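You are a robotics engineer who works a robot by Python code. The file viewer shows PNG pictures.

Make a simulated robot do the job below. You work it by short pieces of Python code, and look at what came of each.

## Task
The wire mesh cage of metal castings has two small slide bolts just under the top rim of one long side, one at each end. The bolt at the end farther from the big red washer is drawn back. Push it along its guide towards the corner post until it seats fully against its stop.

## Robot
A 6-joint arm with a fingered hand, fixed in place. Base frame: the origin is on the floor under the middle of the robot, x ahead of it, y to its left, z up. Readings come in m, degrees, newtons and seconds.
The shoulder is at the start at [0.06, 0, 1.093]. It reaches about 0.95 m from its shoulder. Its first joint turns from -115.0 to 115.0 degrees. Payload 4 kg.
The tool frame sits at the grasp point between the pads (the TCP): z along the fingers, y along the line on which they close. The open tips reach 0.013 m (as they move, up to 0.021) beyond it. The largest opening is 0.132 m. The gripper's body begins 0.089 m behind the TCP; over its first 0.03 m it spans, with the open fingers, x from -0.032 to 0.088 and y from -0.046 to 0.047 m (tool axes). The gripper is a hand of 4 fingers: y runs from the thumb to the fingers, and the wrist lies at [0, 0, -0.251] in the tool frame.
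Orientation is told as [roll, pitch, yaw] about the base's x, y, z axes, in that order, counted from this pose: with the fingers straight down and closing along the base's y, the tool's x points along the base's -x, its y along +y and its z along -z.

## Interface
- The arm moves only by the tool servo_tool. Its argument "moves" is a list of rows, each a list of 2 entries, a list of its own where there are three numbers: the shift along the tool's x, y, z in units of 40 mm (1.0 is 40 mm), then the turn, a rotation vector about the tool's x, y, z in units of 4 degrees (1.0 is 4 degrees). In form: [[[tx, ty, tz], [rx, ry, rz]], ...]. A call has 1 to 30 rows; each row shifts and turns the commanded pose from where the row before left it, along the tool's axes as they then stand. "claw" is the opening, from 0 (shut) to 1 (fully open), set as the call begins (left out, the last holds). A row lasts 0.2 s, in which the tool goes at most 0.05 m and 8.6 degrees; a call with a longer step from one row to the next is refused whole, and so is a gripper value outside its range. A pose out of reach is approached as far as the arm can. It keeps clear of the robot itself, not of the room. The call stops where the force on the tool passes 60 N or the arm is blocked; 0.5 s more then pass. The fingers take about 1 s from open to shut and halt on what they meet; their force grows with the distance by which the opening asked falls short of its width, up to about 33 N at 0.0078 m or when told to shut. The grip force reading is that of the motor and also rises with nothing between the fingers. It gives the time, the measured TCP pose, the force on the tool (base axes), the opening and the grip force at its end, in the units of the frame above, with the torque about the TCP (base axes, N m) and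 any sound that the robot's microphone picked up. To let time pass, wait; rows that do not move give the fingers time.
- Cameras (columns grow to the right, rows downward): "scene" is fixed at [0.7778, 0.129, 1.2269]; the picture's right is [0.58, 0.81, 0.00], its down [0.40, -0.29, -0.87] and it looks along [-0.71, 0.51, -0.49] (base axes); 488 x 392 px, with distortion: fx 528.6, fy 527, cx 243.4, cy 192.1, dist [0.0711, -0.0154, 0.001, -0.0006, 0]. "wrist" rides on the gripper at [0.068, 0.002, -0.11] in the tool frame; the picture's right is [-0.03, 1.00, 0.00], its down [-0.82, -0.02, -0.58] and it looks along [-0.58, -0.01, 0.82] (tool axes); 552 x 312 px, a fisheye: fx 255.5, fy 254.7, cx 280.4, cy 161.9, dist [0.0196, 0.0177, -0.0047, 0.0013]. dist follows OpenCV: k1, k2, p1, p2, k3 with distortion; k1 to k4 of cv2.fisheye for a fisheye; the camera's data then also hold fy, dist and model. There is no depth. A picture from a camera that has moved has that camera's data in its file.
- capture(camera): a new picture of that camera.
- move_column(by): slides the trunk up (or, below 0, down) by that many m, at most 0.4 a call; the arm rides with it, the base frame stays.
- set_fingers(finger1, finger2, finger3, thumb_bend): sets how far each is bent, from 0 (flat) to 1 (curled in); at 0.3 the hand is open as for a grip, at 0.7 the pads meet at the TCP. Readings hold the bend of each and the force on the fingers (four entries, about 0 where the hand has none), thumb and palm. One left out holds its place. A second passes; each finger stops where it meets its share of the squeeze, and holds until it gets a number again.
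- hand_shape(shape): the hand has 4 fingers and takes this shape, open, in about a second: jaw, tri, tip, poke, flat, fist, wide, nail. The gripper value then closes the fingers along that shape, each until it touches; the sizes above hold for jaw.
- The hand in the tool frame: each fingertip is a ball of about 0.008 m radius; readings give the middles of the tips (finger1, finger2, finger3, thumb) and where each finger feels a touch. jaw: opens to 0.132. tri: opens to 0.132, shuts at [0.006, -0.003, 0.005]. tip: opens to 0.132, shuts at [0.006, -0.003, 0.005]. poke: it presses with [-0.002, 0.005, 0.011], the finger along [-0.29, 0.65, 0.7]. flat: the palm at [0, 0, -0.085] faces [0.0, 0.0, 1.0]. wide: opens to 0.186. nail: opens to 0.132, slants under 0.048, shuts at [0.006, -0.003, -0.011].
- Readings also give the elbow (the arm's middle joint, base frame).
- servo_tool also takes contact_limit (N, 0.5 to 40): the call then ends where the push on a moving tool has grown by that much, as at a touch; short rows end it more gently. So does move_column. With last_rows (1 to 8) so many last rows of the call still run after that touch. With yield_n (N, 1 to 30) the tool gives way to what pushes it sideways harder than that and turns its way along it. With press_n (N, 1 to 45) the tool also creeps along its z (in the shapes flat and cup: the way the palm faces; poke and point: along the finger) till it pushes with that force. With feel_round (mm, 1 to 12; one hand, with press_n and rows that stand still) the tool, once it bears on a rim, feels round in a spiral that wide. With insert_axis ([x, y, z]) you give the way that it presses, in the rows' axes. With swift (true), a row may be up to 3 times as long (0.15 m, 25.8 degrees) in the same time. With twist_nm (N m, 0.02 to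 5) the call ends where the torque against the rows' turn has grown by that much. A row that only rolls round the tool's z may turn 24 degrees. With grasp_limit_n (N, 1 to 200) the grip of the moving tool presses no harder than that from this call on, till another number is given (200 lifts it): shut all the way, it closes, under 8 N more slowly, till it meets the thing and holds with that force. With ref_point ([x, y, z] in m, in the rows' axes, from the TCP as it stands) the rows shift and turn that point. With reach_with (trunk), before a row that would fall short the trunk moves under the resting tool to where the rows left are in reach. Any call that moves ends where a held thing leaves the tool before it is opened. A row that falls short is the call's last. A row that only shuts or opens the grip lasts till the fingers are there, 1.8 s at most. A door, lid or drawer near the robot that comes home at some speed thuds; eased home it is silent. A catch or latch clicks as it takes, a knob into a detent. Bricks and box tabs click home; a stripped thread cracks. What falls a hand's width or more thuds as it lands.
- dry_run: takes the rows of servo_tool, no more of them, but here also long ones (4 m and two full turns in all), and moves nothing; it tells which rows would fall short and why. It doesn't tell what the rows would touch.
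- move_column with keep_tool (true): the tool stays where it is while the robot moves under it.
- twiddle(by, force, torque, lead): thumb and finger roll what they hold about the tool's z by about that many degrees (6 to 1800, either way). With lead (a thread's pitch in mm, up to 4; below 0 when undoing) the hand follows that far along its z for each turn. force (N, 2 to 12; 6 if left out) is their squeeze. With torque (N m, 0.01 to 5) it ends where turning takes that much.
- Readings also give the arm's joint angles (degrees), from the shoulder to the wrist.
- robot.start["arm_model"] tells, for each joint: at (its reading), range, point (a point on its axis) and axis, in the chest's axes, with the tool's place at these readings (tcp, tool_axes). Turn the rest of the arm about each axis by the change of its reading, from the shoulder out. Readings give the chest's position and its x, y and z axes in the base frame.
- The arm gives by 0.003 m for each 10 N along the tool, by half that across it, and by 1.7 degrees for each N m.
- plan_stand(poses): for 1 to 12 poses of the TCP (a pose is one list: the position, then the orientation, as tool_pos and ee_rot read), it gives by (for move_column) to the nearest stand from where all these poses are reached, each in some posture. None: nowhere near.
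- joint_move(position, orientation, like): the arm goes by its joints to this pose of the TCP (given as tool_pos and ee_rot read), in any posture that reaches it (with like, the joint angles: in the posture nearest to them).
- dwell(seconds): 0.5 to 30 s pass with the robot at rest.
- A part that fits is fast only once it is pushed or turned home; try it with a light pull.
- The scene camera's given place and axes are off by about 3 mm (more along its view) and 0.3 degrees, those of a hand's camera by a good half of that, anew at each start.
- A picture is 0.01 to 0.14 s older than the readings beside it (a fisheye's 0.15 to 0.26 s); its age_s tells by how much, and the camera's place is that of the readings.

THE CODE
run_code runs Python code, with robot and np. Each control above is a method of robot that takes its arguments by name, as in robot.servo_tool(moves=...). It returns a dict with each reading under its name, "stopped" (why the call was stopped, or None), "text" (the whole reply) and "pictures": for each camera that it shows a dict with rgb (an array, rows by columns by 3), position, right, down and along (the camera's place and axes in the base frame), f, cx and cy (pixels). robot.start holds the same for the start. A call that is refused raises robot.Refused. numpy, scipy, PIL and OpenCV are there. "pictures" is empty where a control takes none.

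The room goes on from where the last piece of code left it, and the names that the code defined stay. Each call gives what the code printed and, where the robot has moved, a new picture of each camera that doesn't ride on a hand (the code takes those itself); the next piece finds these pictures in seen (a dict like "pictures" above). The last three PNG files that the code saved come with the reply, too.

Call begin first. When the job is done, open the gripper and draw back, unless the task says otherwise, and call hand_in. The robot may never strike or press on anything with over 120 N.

Request:
begin()

```text
The code runs in /workdir/runs/start0.
time: 0.0
tool_pos: [0.215, 0.4579, 0.9368]
ee_rot: [0.0, 0.0, 0.0]
wrist_force: [0.2, -0.5, 0.2]
ft_torque: [0.02, 0.01, 0.01]
width: 0.1318
gripper_force: 0.1
shape: jaw
bend: [0.3, 0.3, 0.3, 0.3]
finger forces: [0.1, 0.1, 0.1, 0.0, 0.0, 0.0]
fingertips: [[0.0183, 0.0733, 0.0046], [-0.0171, 0.0736, 0.0053], [-0.0178, -0.074, 0.0055], [0.0188, -0.0736, 0.0057]]
joint angles: [-71.3, 35.5, 0.0, 103.0, 0.0, 41.5, -18.7]
elbow: [0.1418, 0.2407, 1.39]
trunk travel left (down, up): [-0.8, 0.19]
chest position: [-0.0003, 0.0004, 1.0919]
chest axes: [[1.0, -0.0002, 0.0], [0.0002, 1.0, 0.0], [0.0, 0.0, 1.0]]
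at 0 s; pictures: scene
```

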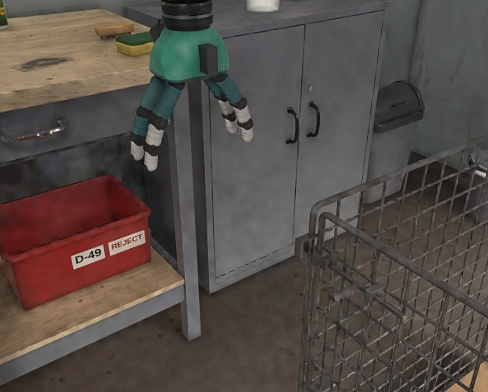

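```python
from PIL import Image
import cv2, json
print({k:(v if k!='pictures' else None) for k,v in robot.start.items() if k not in('text',)})
def save(p,name,s=2):
    im=Image.fromarray(p['rgb']); im=im.resize((im.width*s,im.height*s),Image.LANCZOS); im.save(name)
r=robot.capture(camera='wrist')
print(r.keys())
pw=r['pictures']['wrist']
print({k:v for k,v in pw.items() if k!='rgb'})
save(pw,'w.png')
ps=robot.start['pictures']['scene']
print({k:v for k,v in ps.items() if k!='rgb'})
save(ps,'s.png',3)
```

```text
{'stopped': None, 'time': 0.0, 'tool_pos': [0.215, 0.4579, 0.9368], 'ee_rot': [0.0, 0.0, 0.0], 'wrist_force': [0.2, -0.5, 0.2], 'ft_torque': [0.02, 0.01, 0.01], 'width': 0.1318, 'gripper_force': 0.1, 'shape': 'jaw', 'bend': [0.3, 0.3, 0.3, 0.3], 'finger forces': [0.1, 0.1, 0.1, 0.0, 0.0, 0.0], 'fingertips': [[0.0183, 0.0733, 0.0046], [-0.0171, 0.0736, 0.0053], [-0.0178, -0.074, 0.0055], [0.0188, -0.0736, 0.0057]], 'joint angles': [-71.3, 35.5, 0.0, 103.0, 0.0, 41.5, -18.7], 'elbow': [0.1418, 0.2407, 1.39], 'trunk travel left (down, up)': [-0.8, 0.19], 'chest position': [-0.0003, 0.0004, 1.0919], 'chest axes': [[1.0, -0.0002, 0.0], [0.0002, 1.0, 0.0], [0.0, 0.0, 1.0]], 'pictures': None, 'arm_model': {'at': [-71.3, 35.51, 0.0, 103.03, 0.0, 41.46, -18.69], 'range': [[-112.0, 112.0], [-18.0, 155.0], [0.0, 0.0], [2.0, 147.0], [-164.0, 164.0], [-115.0, 115.0], [-172.0, 172.0]], 'point': [[0.06, 0.0, -0.1], [0.06, 0.0, 0.0], [0.0818, 0.0643, 0.0952], [0.1423, 0.2432, 0.2957], [0.1717, 0.3299, 0.2484], [0.215, 0.4579, 0.0955], [0.215, 0.4579, 0.0255]], 'axis': [[0.0, 0.0, -1.0], [-0.9472, 0.3206, 0.0], [0.0, 0.0, 0.0], [-0.9472, 0.3206, 0.0], [0.2123, 0.6272, -0.7494], [-0.9472, 0.3206, 0.0], [0.0, 0.0, -1.0]], 'slides': [False, False, False, False, False, False, False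], 'tcp': [0.215, 0.4579, -0.1559], 'tool_axes': [[-1.0, 0.0001, 0.0], [0.0001, 1.0, 0.0], [0.0, 0.0, -1.0]]}}
dict_keys(['stopped', 'text', 'taken', 'pictures'])
{'position': array([0.1476, 0.4587, 1.0449]), 'right': array([ 0.0263,  0.9997, -0.0012]), 'down': array([ 0.816 , -0.0208,  0.5776]), 'along': array([ 0.5773, -0.0161, -0.8163]), 'f': 255.5, 'cx': 280.4, 'cy': 161.9, 'fy': 254.7, 'dist': array([ 0.0196,  0.0177, -0.0047,  0.0013]), 'model': 'fisheye', 'age_s': 0.233}
{'position': array([0.7778, 0.129 , 1.2269]), 'right': array([0.5822, 0.8131, 0.    ]), 'down': array([ 0.4021, -0.2879, -0.8692]), 'along': array([-0.7067,  0.506 , -0.4945]), 'f': 528.6, 'cx': 243.4, 'cy': 192.1, 'fy': 527.0, 'dist': array([ 0.0711, -0.0154,  0.001 , -0.0006,  0.    ]), 'model': 'radial', 'age_s': 0.1}
at 0 s; pictures: w.png, s.png
```

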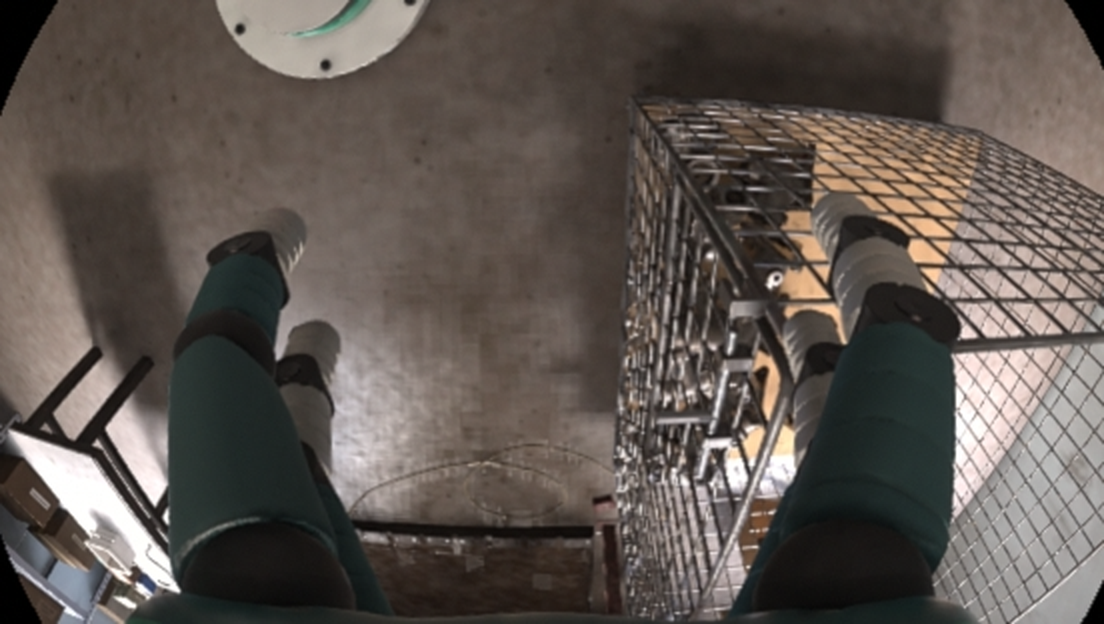

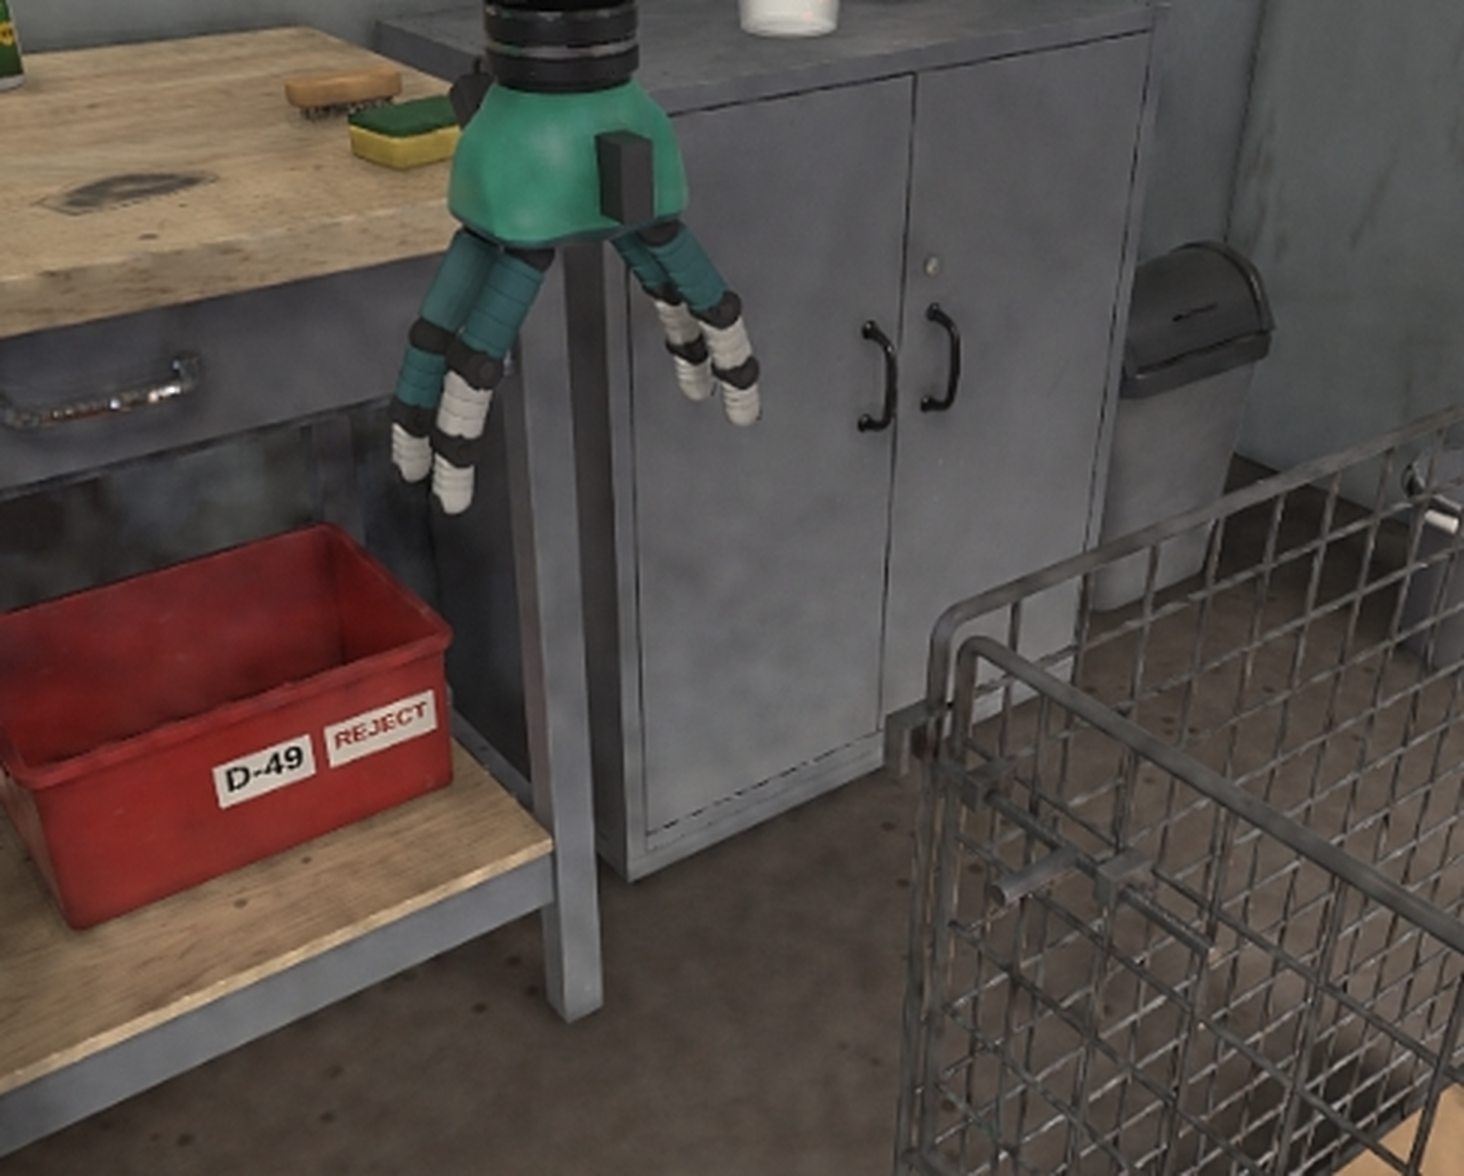

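```python
from scipy.spatial.transform import Rotation as Rot
def crop(p,box,name,s=8,gamma=1.0,grid=True):
    x0,y0,x1,y1=box
    a=p['rgb'][y0:y1,x0:x1].astype(float)/255
    a=(np.clip(a,0,1)**gamma*255).astype(np.uint8)
    im=cv2.resize(a,None,fx=s,fy=s,interpolation=cv2.INTER_CUBIC)
    if grid:
        for x in range((x0+9)//10*10,x1,10):
            X=int((x-x0+0.5)*s); cv2.line(im,(X,0),(X,8),(255,255,0),1); cv2.putText(im,str(x),(X-12,20),0,0.4,(255,255,0),1)
        for y in range((y0+9)//10*10,y1,10):
            Y=int((y-y0+0.5)*s); cv2.line(im,(0,Y),(8,Y),(255,255,0),1); cv2.putText(im,str(y),(10,Y+4),0,0.4,(255,255,0),1)
    Image.fromarray(im).save(name)
def Kof(p): return np.array([[p['f'],0,p['cx']],[0,p.get('fy',p['f']),p['cy']],[0,0,1.]])
def Rof(p): return np.stack([p['right'],p['down'],p['along']],1)
def ray(p,u,v):
    pt=np.array([[[u,v]]],float)
    if p['model']=='fisheye': n=cv2.fisheye.undistortPoints(pt,Kof(p),np.array(p['dist']))[0,0]
    else: n=cv2.undistortPoints(pt,Kof(p),np.array(p['dist']))[0,0]
    d=Rof(p)@np.array([n[0],n[1],1]); return np.array(p['position']),d/np.linalg.norm(d)
def proj(p,X):
    X=np.atleast_2d(X); c=(X-np.array(p['position']))@Rof(p)
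    if p['model']=='fisheye':
        r=np.hypot(c[:,0],c[:,1]); th=np.arctan2(r,c[:,2]); k=p['dist']
        td=th*(1+k[0]*th**2+k[1]*th**4+k[2]*th**6+k[3]*th**8)
        return np.stack([p['f']*td*c[:,0]/r+p['cx'],p['fy']*td*c[:,1]/r+p['cy']],1)
    return cv2.projectPoints(c,np.zeros(3),np.zeros(3),Kof(p),np.array(p['dist']))[0][:,0]
def tri(obs):
    A=np.zeros((3,3));b=np.zeros(3)
    for p,u,v in obs:
        o,d=ray(p,u,v);M=np.eye(3)-np.outer(d,d);A+=M;b+=M@o
    X=np.linalg.solve(A,b)
    return X.round(4),[ (proj(p,X)[0]-[u,v]).round(1).tolist() for p,u,v in obs]
crop(ps,(280,195,420,335),'s.png',8,0.7)
crop(pw,(310,130,420,260),'w.png',8,0.8)
```

```text
at 0 s; pictures: s.png, w.png
```

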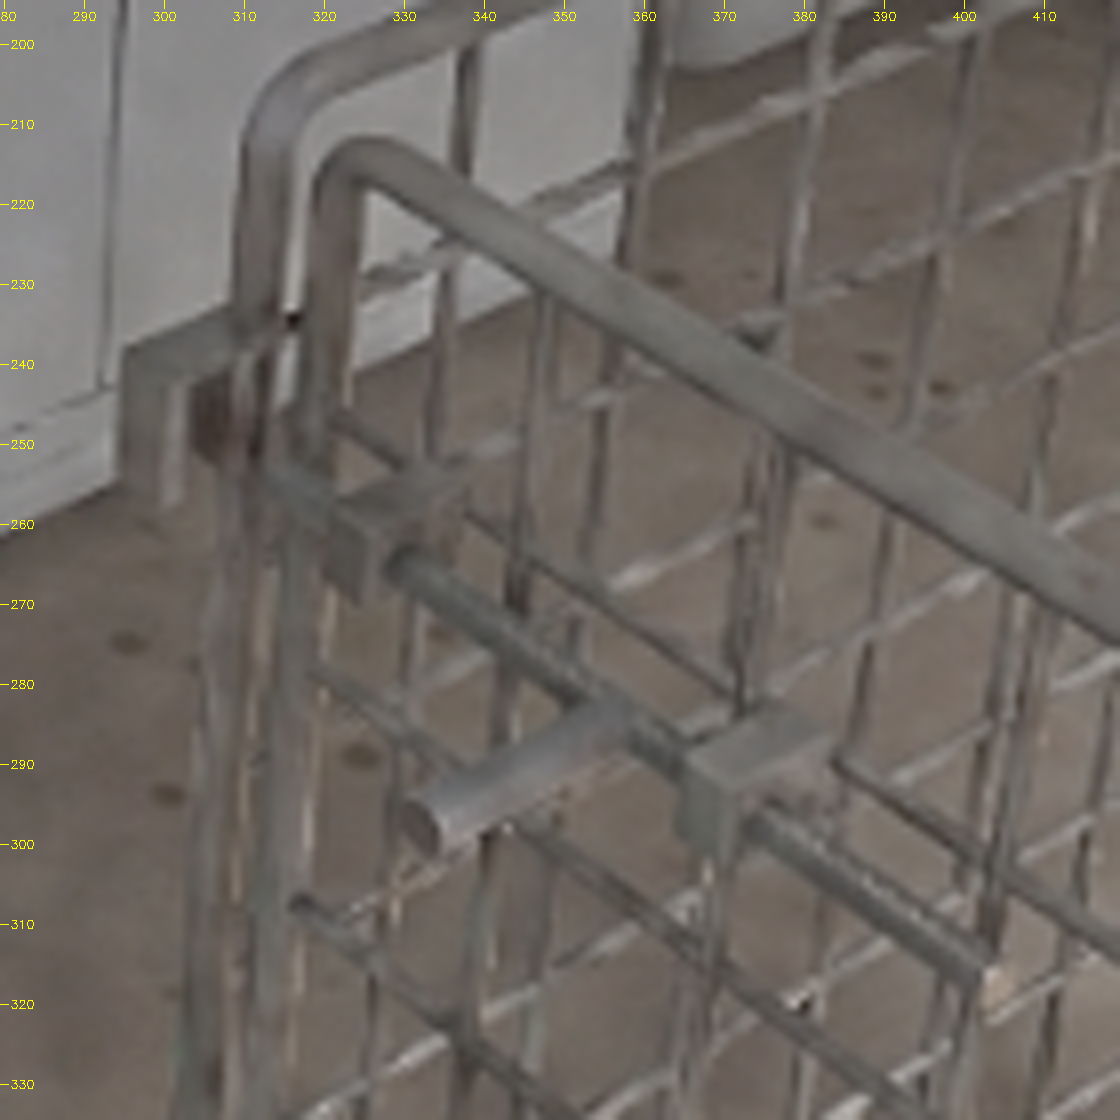

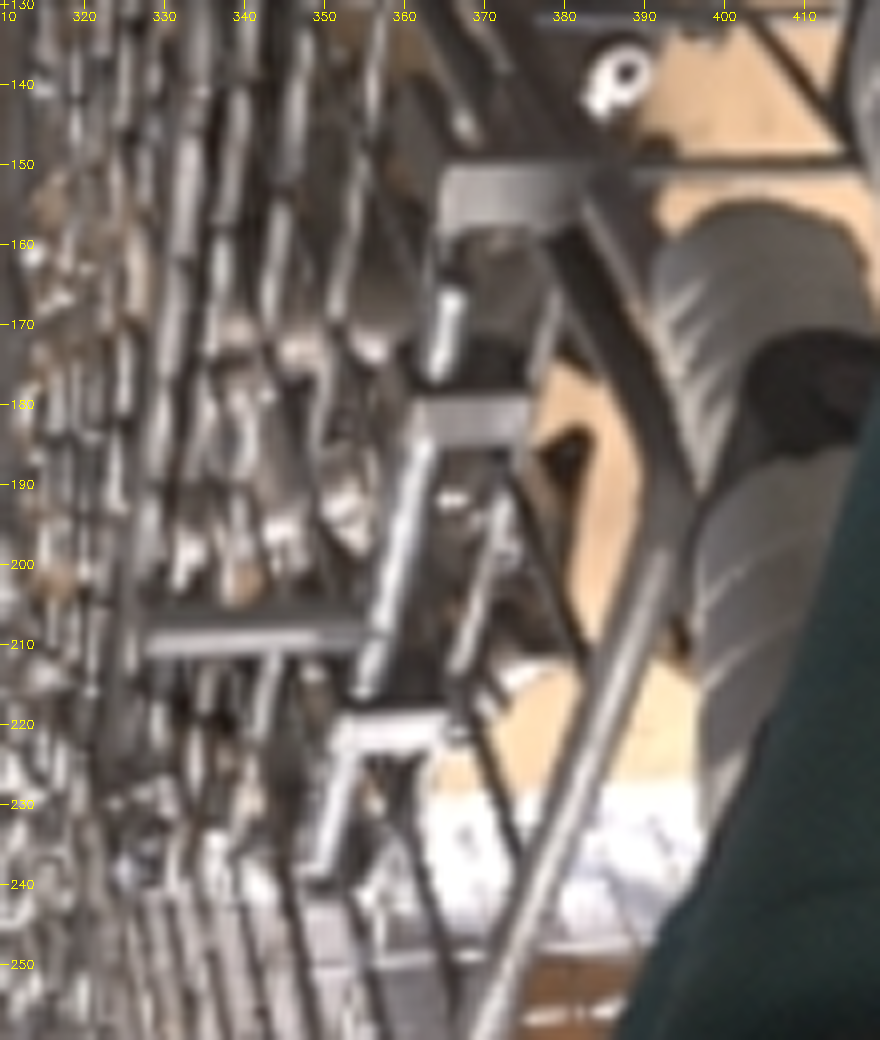

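```python
for n,a,b in [('htip',(332,298),(328,208.5)),('hroot',(356,284.5),(357.5,208.5)),('rear',(403,318),(349,240)),('front',(312,254),(366,165)),('g2top',(374,287),(359,221)),('g1top',(329,256),(369,182)),('keeptop',(305,237),(373,154)),('corner',(325,214),(393,197))]:
    print(n,tri([(ps,*a),(pw,*b)]))
print(robot.start['arm_model']['range'])
```

```text
htip (array([0.4229, 0.5218, 0.7788]), [[0.6, -0.4], [-0.5, -0.3]])
hroot (array([0.4227, 0.5662, 0.7806]), [[1.5, -1.1], [-1.3, -0.9]])
rear (array([0.4993, 0.565 , 0.7821]), [[1.5, -1.3], [-1.1, -0.8]])
front (array([0.3405, 0.564 , 0.7811]), [[1.4, -1.0], [-1.6, -1.0]])
g2top (array([0.4452, 0.5724, 0.7876]), [[0.6, -0.5], [-0.5, -0.4]])
g1top (array([0.3647, 0.5717, 0.7883]), [[0.8, -0.6], [-0.8, -0.6]])
keeptop (array([0.3166, 0.5681, 0.7933]), [[-0.1, 0.1], [0.2, 0.1]])
corner (array([0.3418, 0.5811, 0.8428]), [[1.3, -1.2], [-1.7, -1.2]])
[[-112.0, 112.0], [-18.0, 155.0], [0.0, 0.0], [2.0, 147.0], [-164.0, 164.0], [-115.0, 115.0], [-172.0, 172.0]]
at 0 s; pictures: none, as the robot has not moved
```

```python
R0=np.diag([-1.,1,-1])
def Rm(e): return Rot.from_euler('xyz',e,degrees=True).as_matrix()@R0
def eul(R): return Rot.from_matrix(R@R0.T).as_euler('xyz',degrees=True)
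cur={'r':robot.start}
def show(r,keys=('stopped','time','tool_pos','ee_rot','wrist_force','ft_torque','joint angles','finger forces')):
    print({k:r.get(k) for k in keys})
def rows_to(pos,e=None,step=0.03,rstep=6,frm=None):
    r=cur['r']; p0=np.array(r['tool_pos']); Ra=Rm(r['ee_rot'])
    if frm is not None: p0,Ra=np.array(frm[0]),Rm(frm[1])
    Rb=Ra if e is None else Rm(e); pos=np.array(pos,float)
    rv=Rot.from_matrix(Ra.T@Rb).as_rotvec()
    n=int(max(1,np.ceil(np.linalg.norm(pos-p0)/step),np.ceil(np.degrees(np.linalg.norm(rv))/rstep)))
    rows=[];R=Ra
    for i in range(n):
        rows.append([(R.T@(pos-p0)/n/0.04).tolist(),(np.degrees(rv)/n/4).tolist()])
        R=R@Rot.from_rotvec(rv/n).as_matrix()
    return rows
def go(pos,e=None,step=0.03,rstep=6,quiet=False,**kw):
    rows=rows_to(pos,e,step,rstep)
    for i in range(0,len(rows),30):
        r=robot.servo_tool(moves=rows[i:i+30],**kw); cur['r']=r
        if r['stopped']: break
    if not quiet: show(r)
    return r
def cap(c='wrist'):
    return robot.capture(camera=c)['pictures'][c]
rows=rows_to([0.45,0.45,1.10],[0,-15,0])
print(robot.dry_run(moves=rows)['text'])
r=go([0.45,0.45,1.10],[0,-15,0])
print(r['text'])
robot.dwell(seconds=0.5)
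p1=cap(); save(p1,'w.png',3)
```

```text
every row is in reach
fingertips at the last pose, as now bent (base frame): [[0.434, 0.524, 1.091], [0.469, 0.524, 1.1], [0.469, 0.376, 1.1], [0.434, 0.376, 1.091]]
{'stopped': None, 'time': 2.5, 'tool_pos': [0.4509, 0.4511, 1.0999], 'ee_rot': [-0.2, -14.8, 0.2], 'wrist_force': [-0.9, -0.6, -0.2], 'ft_torque': [-0.03, 0.03, -0.03], 'joint angles': [-54.2, 35.7, 0.0, 69.9, -13.2, 66.3, -31.5], 'finger forces': [0.0, 0.0, 0.0, 0.1, 0.1, 0.1]}
time: 2.5
tool_pos: [0.4509, 0.4511, 1.0999]
ee_rot: [-0.2, -14.8, 0.2]
wrist_force: [-0.9, -0.6, -0.2]
ft_torque: [-0.03, 0.03, -0.03]
width: 0.1318
gripper_force: 0.1
shape: jaw
bend: [0.3, 0.3, 0.3, 0.3]
finger forces: [0.0, 0.0, 0.0, 0.1, 0.1, 0.1]
fingertips: [[0.0183, 0.0733, 0.0046], [-0.0171, 0.0736, 0.0053], [-0.0178, -0.074, 0.0055], [0.0188, -0.0736, 0.0057]]
joint angles: [-54.2, 35.7, 0.0, 69.9, -13.2, 66.3, -31.5]
elbow: [0.2143, 0.2113, 1.3866]
joints allow a turn about the tool's z of: [200.0, -140.0]
trunk travel left (down, up): [-0.8, 0.19]
chest position: [-0.0004, 0.0005, 1.0919]
chest axes: [[1.0, 0.0, 0.0001], [0.0, 1.0, -0.0001], [-0.0001, 0.0001, 1.0]]
at 3 s; pictures: scene, w.png
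```

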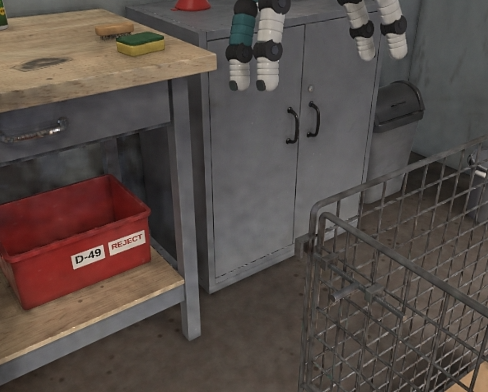

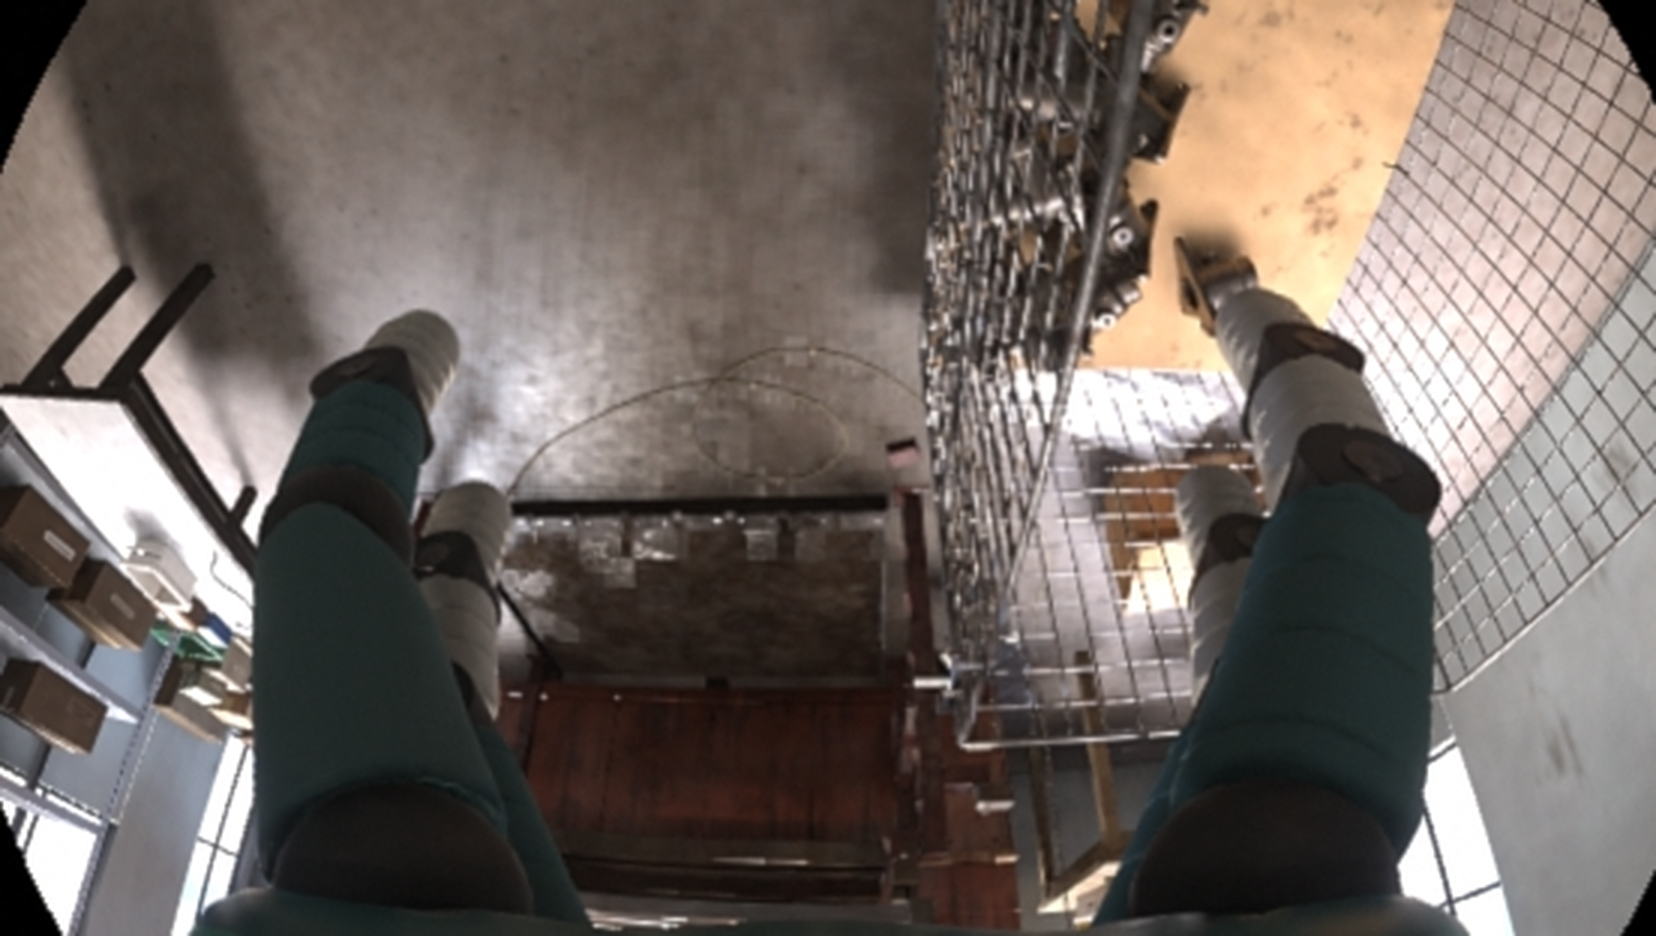

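```python
tgt=([0.55,0.36,0.95],[0,-25,35])
print(robot.dry_run(moves=rows_to(*tgt))['text'])
r=go(*tgt)
robot.dwell(seconds=0.5)
p2=cap(); save(p2,'w.png',3)
```

```text
every row is in reach
fingertips at the last pose, as now bent (base frame): [[0.496, 0.412, 0.938], [0.522, 0.43, 0.954], [0.607, 0.309, 0.954], [0.58, 0.29, 0.938]]
{'stopped': None, 'time': 4.8, 'tool_pos': [0.5503, 0.3596, 0.9514], 'ee_rot': [0.0, -25.3, 35.1], 'wrist_force': [0.6, 0.1, 0.4], 'ft_torque': [0.0, -0.01, 0.01], 'joint angles': [-36.5, 38.4, 0.0, 99.5, -2.6, 16.8, -86.1], 'finger forces': [0.1, 0.0, 0.2, 0.1, 0.0, 0.0]}
at 5 s; pictures: scene, w.png
```

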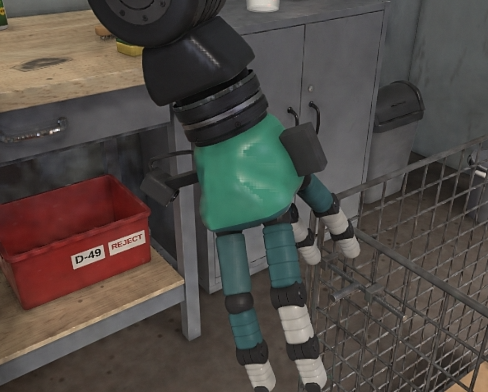

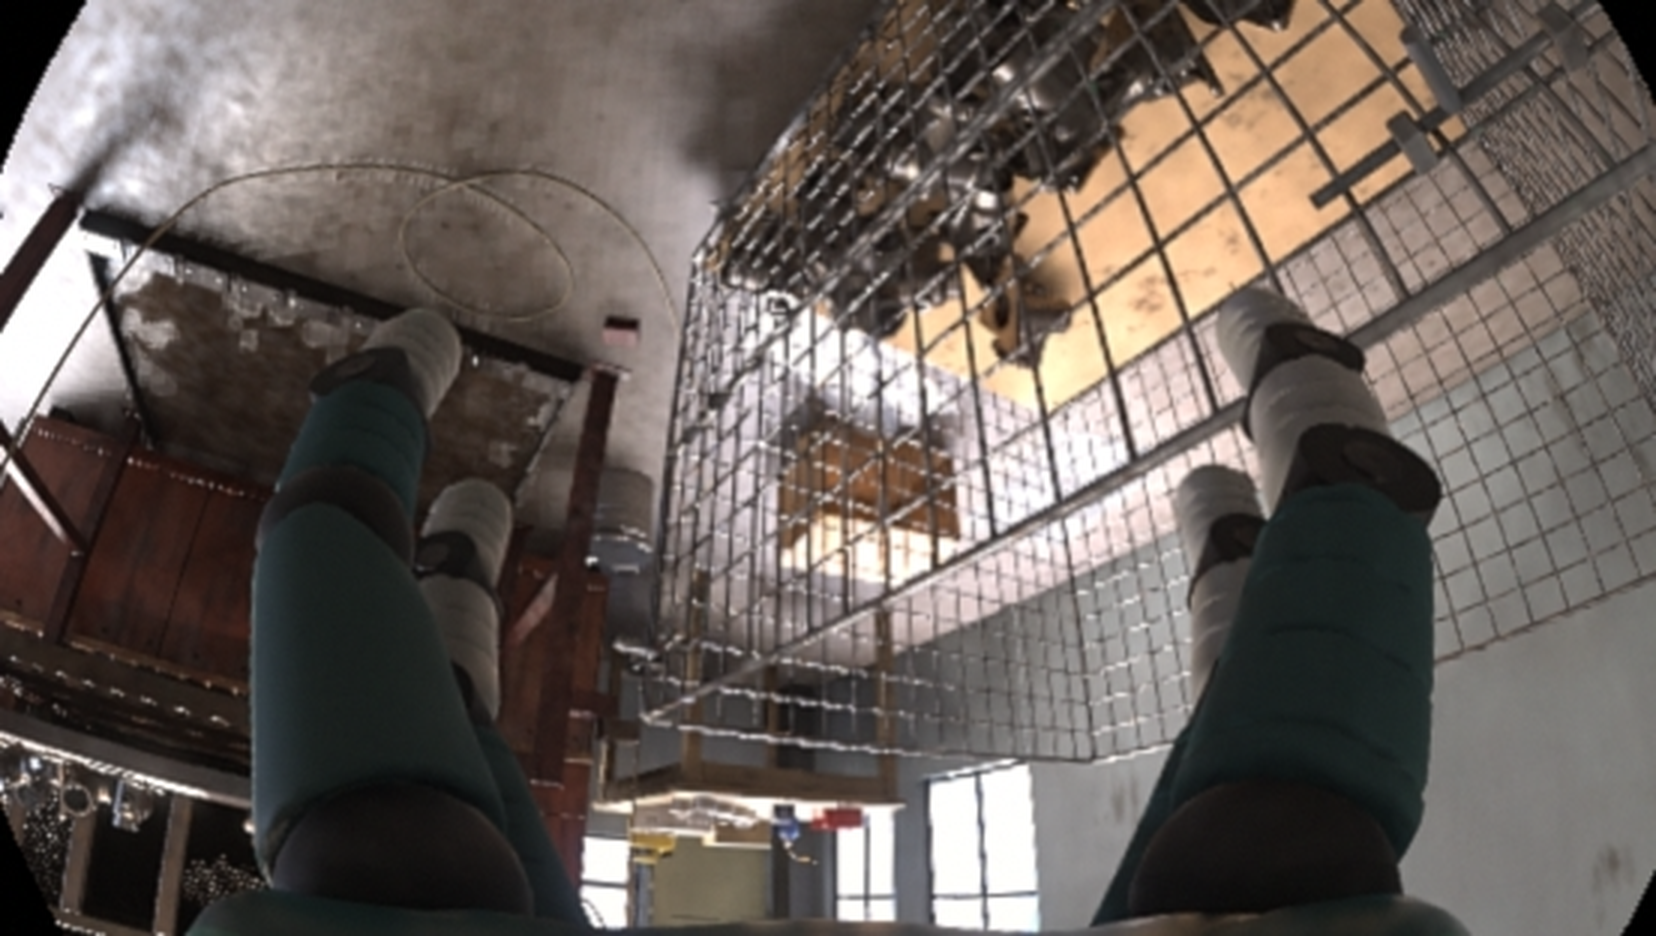

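```python
crop(p2,(180,80,320,260),'a.png',7,0.7)
crop(p1,(285,130,385,270),'b.png',8,0.7)
print(tri([(p1,310,227.5),(p2,210,217)]))
print(tri([(p1,321,248),(p2,216,239)]))
```

```text
(array([1.2364, 0.5428, 0.7807]), [[-0.2, 0.3], [0.3, -0.3]])
(array([1.2986, 0.5889, 0.8393]), [[0.2, -0.4], [-0.4, 0.4]])
at 5 s; pictures: a.png, b.png
```

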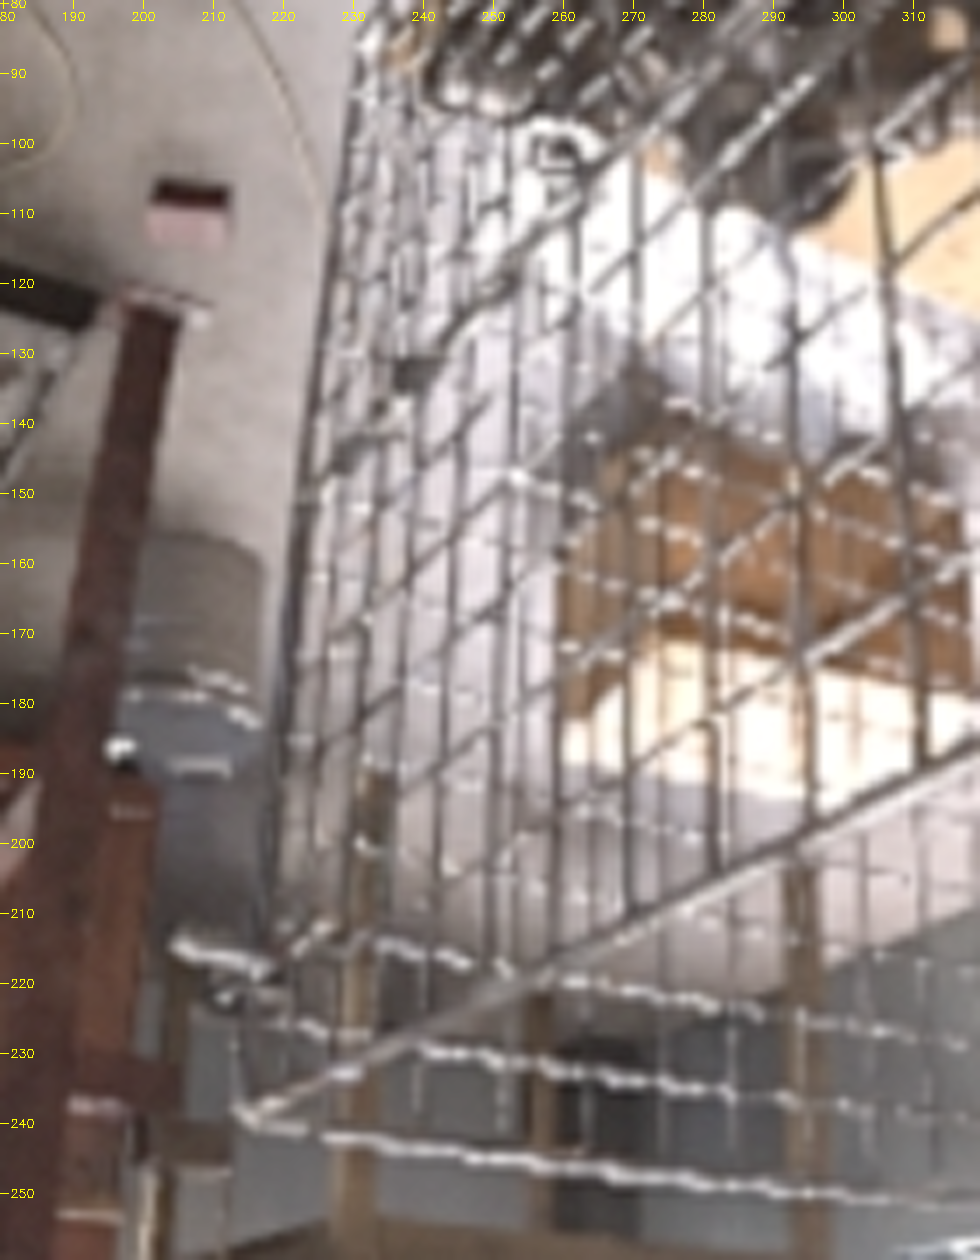

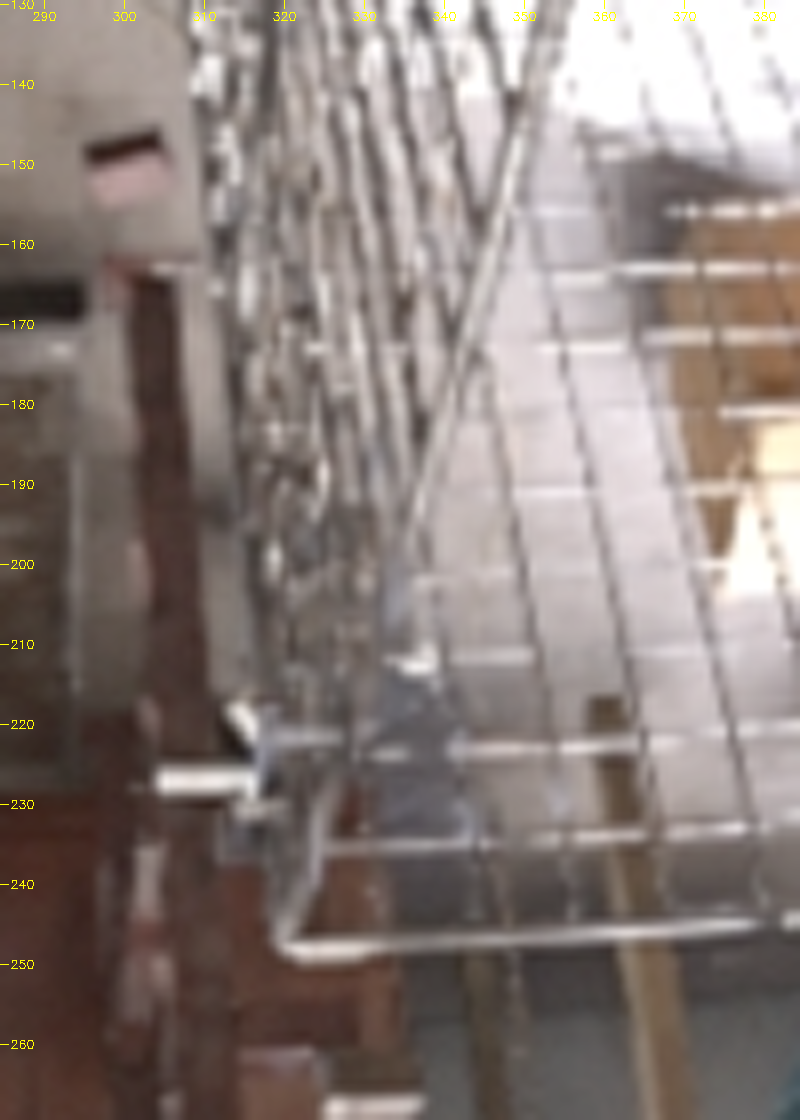

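```python
r=robot.hand_shape(shape='poke'); cur['r']=r; print(r['text'])
tgt=([0.43,0.45,0.87],[0,-25,90])
print(robot.dry_run(moves=rows_to(*tgt))['text'])
```

```text
time: 6.9
tool_pos: [0.5498, 0.3596, 0.9519]
ee_rot: [-0.2, -25.3, 34.9]
wrist_force: [-0.9, -0.4, 0.9]
ft_torque: [-0.01, 0.01, -0.01]
width: 0.0
gripper_force: 0.0
shape: poke
bend: [0.8, 0.8, 0.8, 0.3]
finger forces: [0.1, 0.0, 0.0, 0.0, 0.0, 0.0]
fingertips: [[0.0181, 0.0085, -0.0303], [-0.0181, 0.0106, -0.0309], [-0.0185, -0.0095, -0.0306], [0.0008, 0.0019, 0.0056]]
joint angles: [-36.6, 38.4, 0.0, 99.5, -3.0, 16.8, -85.6]
elbow: [0.2773, 0.1614, 1.3749]
trunk travel left (down, up): [-0.8, 0.19]
chest position: [-0.0003, 0.0004, 1.0919]
chest axes: [[1.0, 0.0, 0.0], [0.0, 1.0, 0.0], [0.0, 0.0, 1.0]]
would fall short: row 9 (row 9: joint 6 at its end (1 is at the shoulder); short by 0.009 m and 3.0 degrees; another posture of the arm reaches the last pose; with reach_with the robot looks for a place from which the rows are in reach)
fingertips at the last pose, as now bent (base frame): [[0.421, 0.42, 0.889], [0.42, 0.453, 0.905], [0.44, 0.453, 0.905], [0.428, 0.451, 0.863]]
at 7 s; pictures: scene
```

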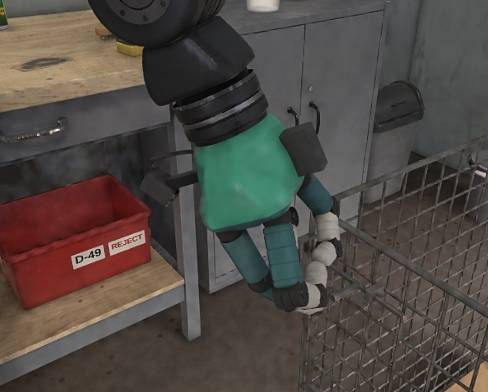

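```python
from scipy.optimize import least_squares
am=robot.start['arm_model']
def fk(q,cz=1.0919):
    T=np.eye(4)
    for i in range(7):
        a=np.array(am['axis'][i]);
        if np.linalg.norm(a)<0.5: continue
        Ri=Rot.from_rotvec(a/np.linalg.norm(a)*np.radians(q[i]-am['at'][i])).as_matrix(); p=np.array(am['point'][i])
        Ti=np.eye(4);Ti[:3,:3]=Ri;Ti[:3,3]=p-Ri@p; T=T@Ti
    return T[:3,:3]@np.array(am['tcp'])+T[:3,3]+[0,0,cz], T[:3,:3]@np.array(am['tool_axes']).T
def ik(pos,e,q0,cz=1.0919):
    idx=[0,1,3,4,5,6]
    def f(x):
        q=np.zeros(7);q[idx]=x;p,R=fk(q,cz)
        return np.r_[(p-pos)*5,Rot.from_matrix(R.T@Rm(e)).as_rotvec()]
    s=least_squares(f,np.array(q0)[idx]);q=np.zeros(7);q[idx]=s.x;return q.round(1),round(s.cost,6)
q=cur['r']['joint angles']; print(fk(q)[0])
for dz in (0,-0.1,-0.2,-0.3):
    for pos,e in [([0.43,0.45,0.87],[0,-25,90]),([0.45,0.535,0.785],[0,-25,90]),([0.37,0.535,0.785],[0,-25,90])]:
        print(dz,pos,ik(pos,e,[-50,30,0,100,20,30,-140],1.0919+dz))
```

```text
[0.55017413 0.35928917 0.94940292]
0 [0.43, 0.45, 0.87] (array([ -42.9,   47.1,    0. ,  100.1,   51.1,   23.4, -183. ]), np.float64(0.0))
0 [0.45, 0.535, 0.785] (array([ -47.7,   64.2,    0. ,   78.3,   43.1,   24.6, -169.9]), np.float64(0.0))
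0 [0.37, 0.535, 0.785] (array([ -54.1,   59.2,    0. ,   92.5,   62.7,   16.2, -184.9]), np.float64(0.0))
-0.1 [0.43, 0.45, 0.87] (array([ -42.9,   37. ,    0. ,   97.3,   34.7,   33. , -164.4]), np.float64(0.0))
-0.1 [0.45, 0.535, 0.785] (array([ -47.7,   53.7,    0. ,   79.8,   32.8,   31.7, -158.2]), np.float64(0.0))
-0.1 [0.37, 0.535, 0.785] (array([ -54.1,   47.9,    0. ,   93.9,   40.4,   22.5, -161.4]), np.float64(0.0))
-0.2 [0.43, 0.45, 0.87] (array([ -42.9,   29.6,    0. ,   89.7,   25.5,   46. , -152.6]), np.float64(0.0))
-0.2 [0.45, 0.535, 0.785] (array([ -47.7,   45.6,    0. ,   76. ,   25.1,   42.2, -148.6]), np.float64(0.0))
-0.2 [0.37, 0.535, 0.785] (array([ -54.1,   38.7,    0. ,   90.4,   26.9,   33.2, -146.3]), np.float64(0.0))
-0.3 [0.43, 0.45, 0.87] (array([ -42.9,   25.9,    0. ,   76.5,   20.6,   61.5, -144.4]), np.float64(0.0))
-0.3 [0.45, 0.535, 0.785] (array([ -47.7,   40.5,    0. ,   66.3,   20.1,   55.8, -141.1]), np.float64(0.0))
-0.3 [0.37, 0.535, 0.785] (array([ -54.1,   32.3,    0. ,   81.8,   19.8,   46.9, -137.1]), np.float64(0.0))
at 7 s; pictures: none, as the robot has not moved
```

```python
r=robot.move_column(by=-0.2,keep_tool=True); cur['r']=r; show(r); print(r['chest position'])
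tgt=([0.43,0.45,0.87],[0,-25,90])
d=robot.dry_run(moves=rows_to(*tgt))['text']; print(d)
if 'every row' in d:
    r=go(*tgt,step=0.02,rstep=4)
    cur['r']=robot.dwell(seconds=0.5); show(cur['r'])
    p3=cap(); save(p3,'w.png',3)
```

```text
{'stopped': None, 'time': 10.6, 'tool_pos': [0.5497, 0.3592, 0.9499], 'ee_rot': [-0.2, -25.3, 34.9], 'wrist_force': [0.4, -0.4, 0.4], 'ft_torque': [0.01, -0.01, 0.01], 'joint angles': [-36.6, 25.5, 0.0, 81.1, -1.2, 48.1, -87.7], 'finger forces': [0.0, 0.0, 0.1, 0.0, 0.0, 0.0]}
[-0.0006, -0.0005, 0.892]
every row is in reach
fingertips at the last pose, as now bent (base frame): [[0.419, 0.42, 0.893], [0.419, 0.452, 0.909], [0.441, 0.452, 0.908], [0.43, 0.452, 0.866]]
{'stopped': None, 'time': 13.9, 'tool_pos': [0.4303, 0.4492, 0.8718], 'ee_rot': [0.4, -25.4, 90.0], 'wrist_force': [0.0, 0.5, 1.1], 'ft_torque': [-0.02, 0.03, 0.02], 'joint angles': [-42.6, 29.5, 0.0, 89.9, 26.3, 46.1, -153.4], 'finger forces': [0.0, 0.0, 0.0, 0.0, 0.0, 0.0]}
{'stopped': None, 'time': 14.4, 'tool_pos': [0.4305, 0.4491, 0.8716], 'ee_rot': [0.5, -25.6, 89.8], 'wrist_force': [0.3, -0.3, -0.1], 'ft_torque': [0.0, -0.01, -0.02], 'joint angles': [-42.6, 29.5, 0.0, 89.9, 26.4, 46.1, -153.4], 'finger forces': [0.1, 0.1, 0.0, 0.0, 0.0, 0.0]}
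at 14 s; pictures: scene, w.png
```

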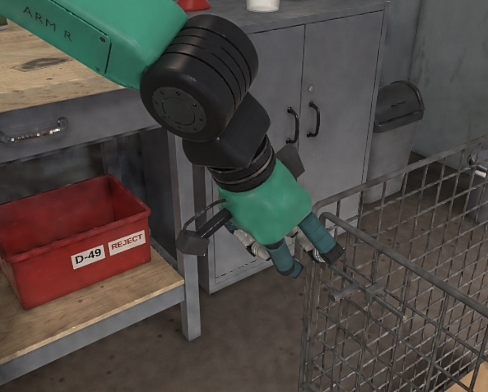

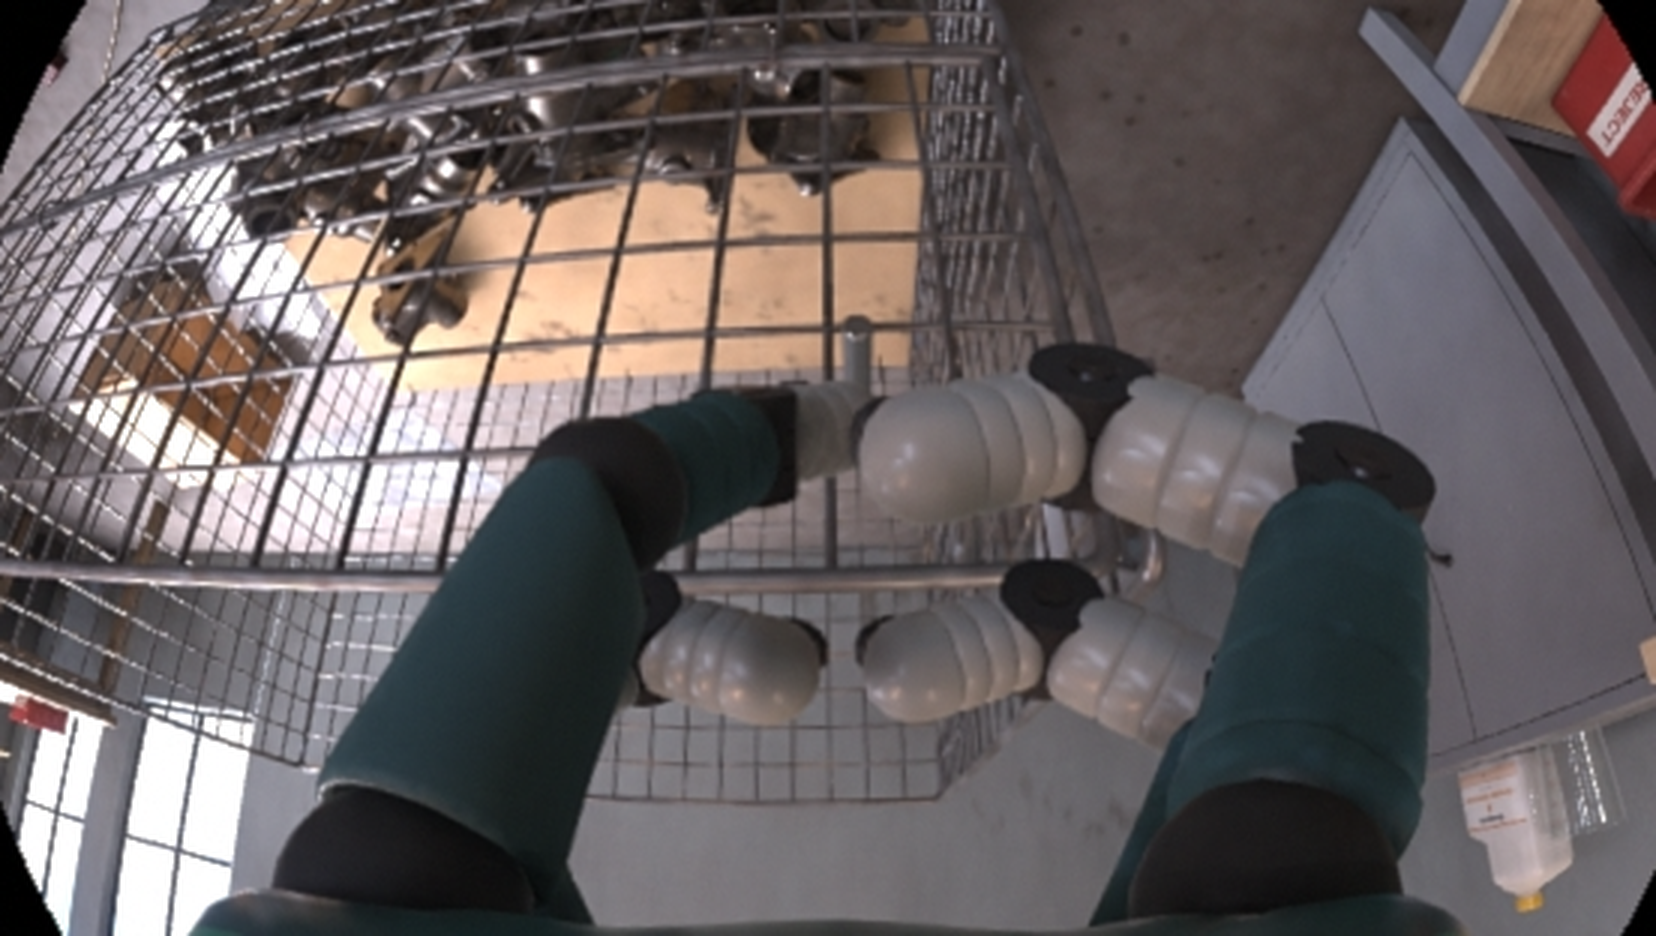

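```python
r=go([0.39,0.51,0.875],[0,-25,90],step=0.015,rstep=4)
cur['r']=robot.dwell(seconds=0.5); show(cur['r'])
p4=cap(); save(p4,'w.png',3); crop(p4,(120,30,420,150),'a.png',5,0.8)
print(p4['position'])
```

```text
{'stopped': None, 'time': 15.9, 'tool_pos': [0.3893, 0.5114, 0.8728], 'ee_rot': [-0.5, -24.7, 90.2], 'wrist_force': [0.1, 0.5, 0.3], 'ft_torque': [0.01, 0.0, -0.01], 'joint angles': [-51.2, 31.8, 0.0, 85.0, 21.2, 45.2, -141.5], 'finger forces': [0.1, 0.0, 0.1, 0.0, 0.0, 0.1]}
{'stopped': None, 'time': 16.4, 'tool_pos': [0.3895, 0.511, 0.8726], 'ee_rot': [-0.5, -24.8, 90.1], 'wrist_force': [0.0, 0.7, -0.6], 'ft_torque': [-0.01, -0.02, -0.04], 'joint angles': [-51.1, 31.8, 0.0, 85.1, 21.3, 45.2, -141.7], 'finger forces': [0.0, 0.0, 0.0, 0.0, 0.0, 0.0]}
[0.387  0.4027 0.9432]
at 16 s; pictures: scene, w.png, a.png
```

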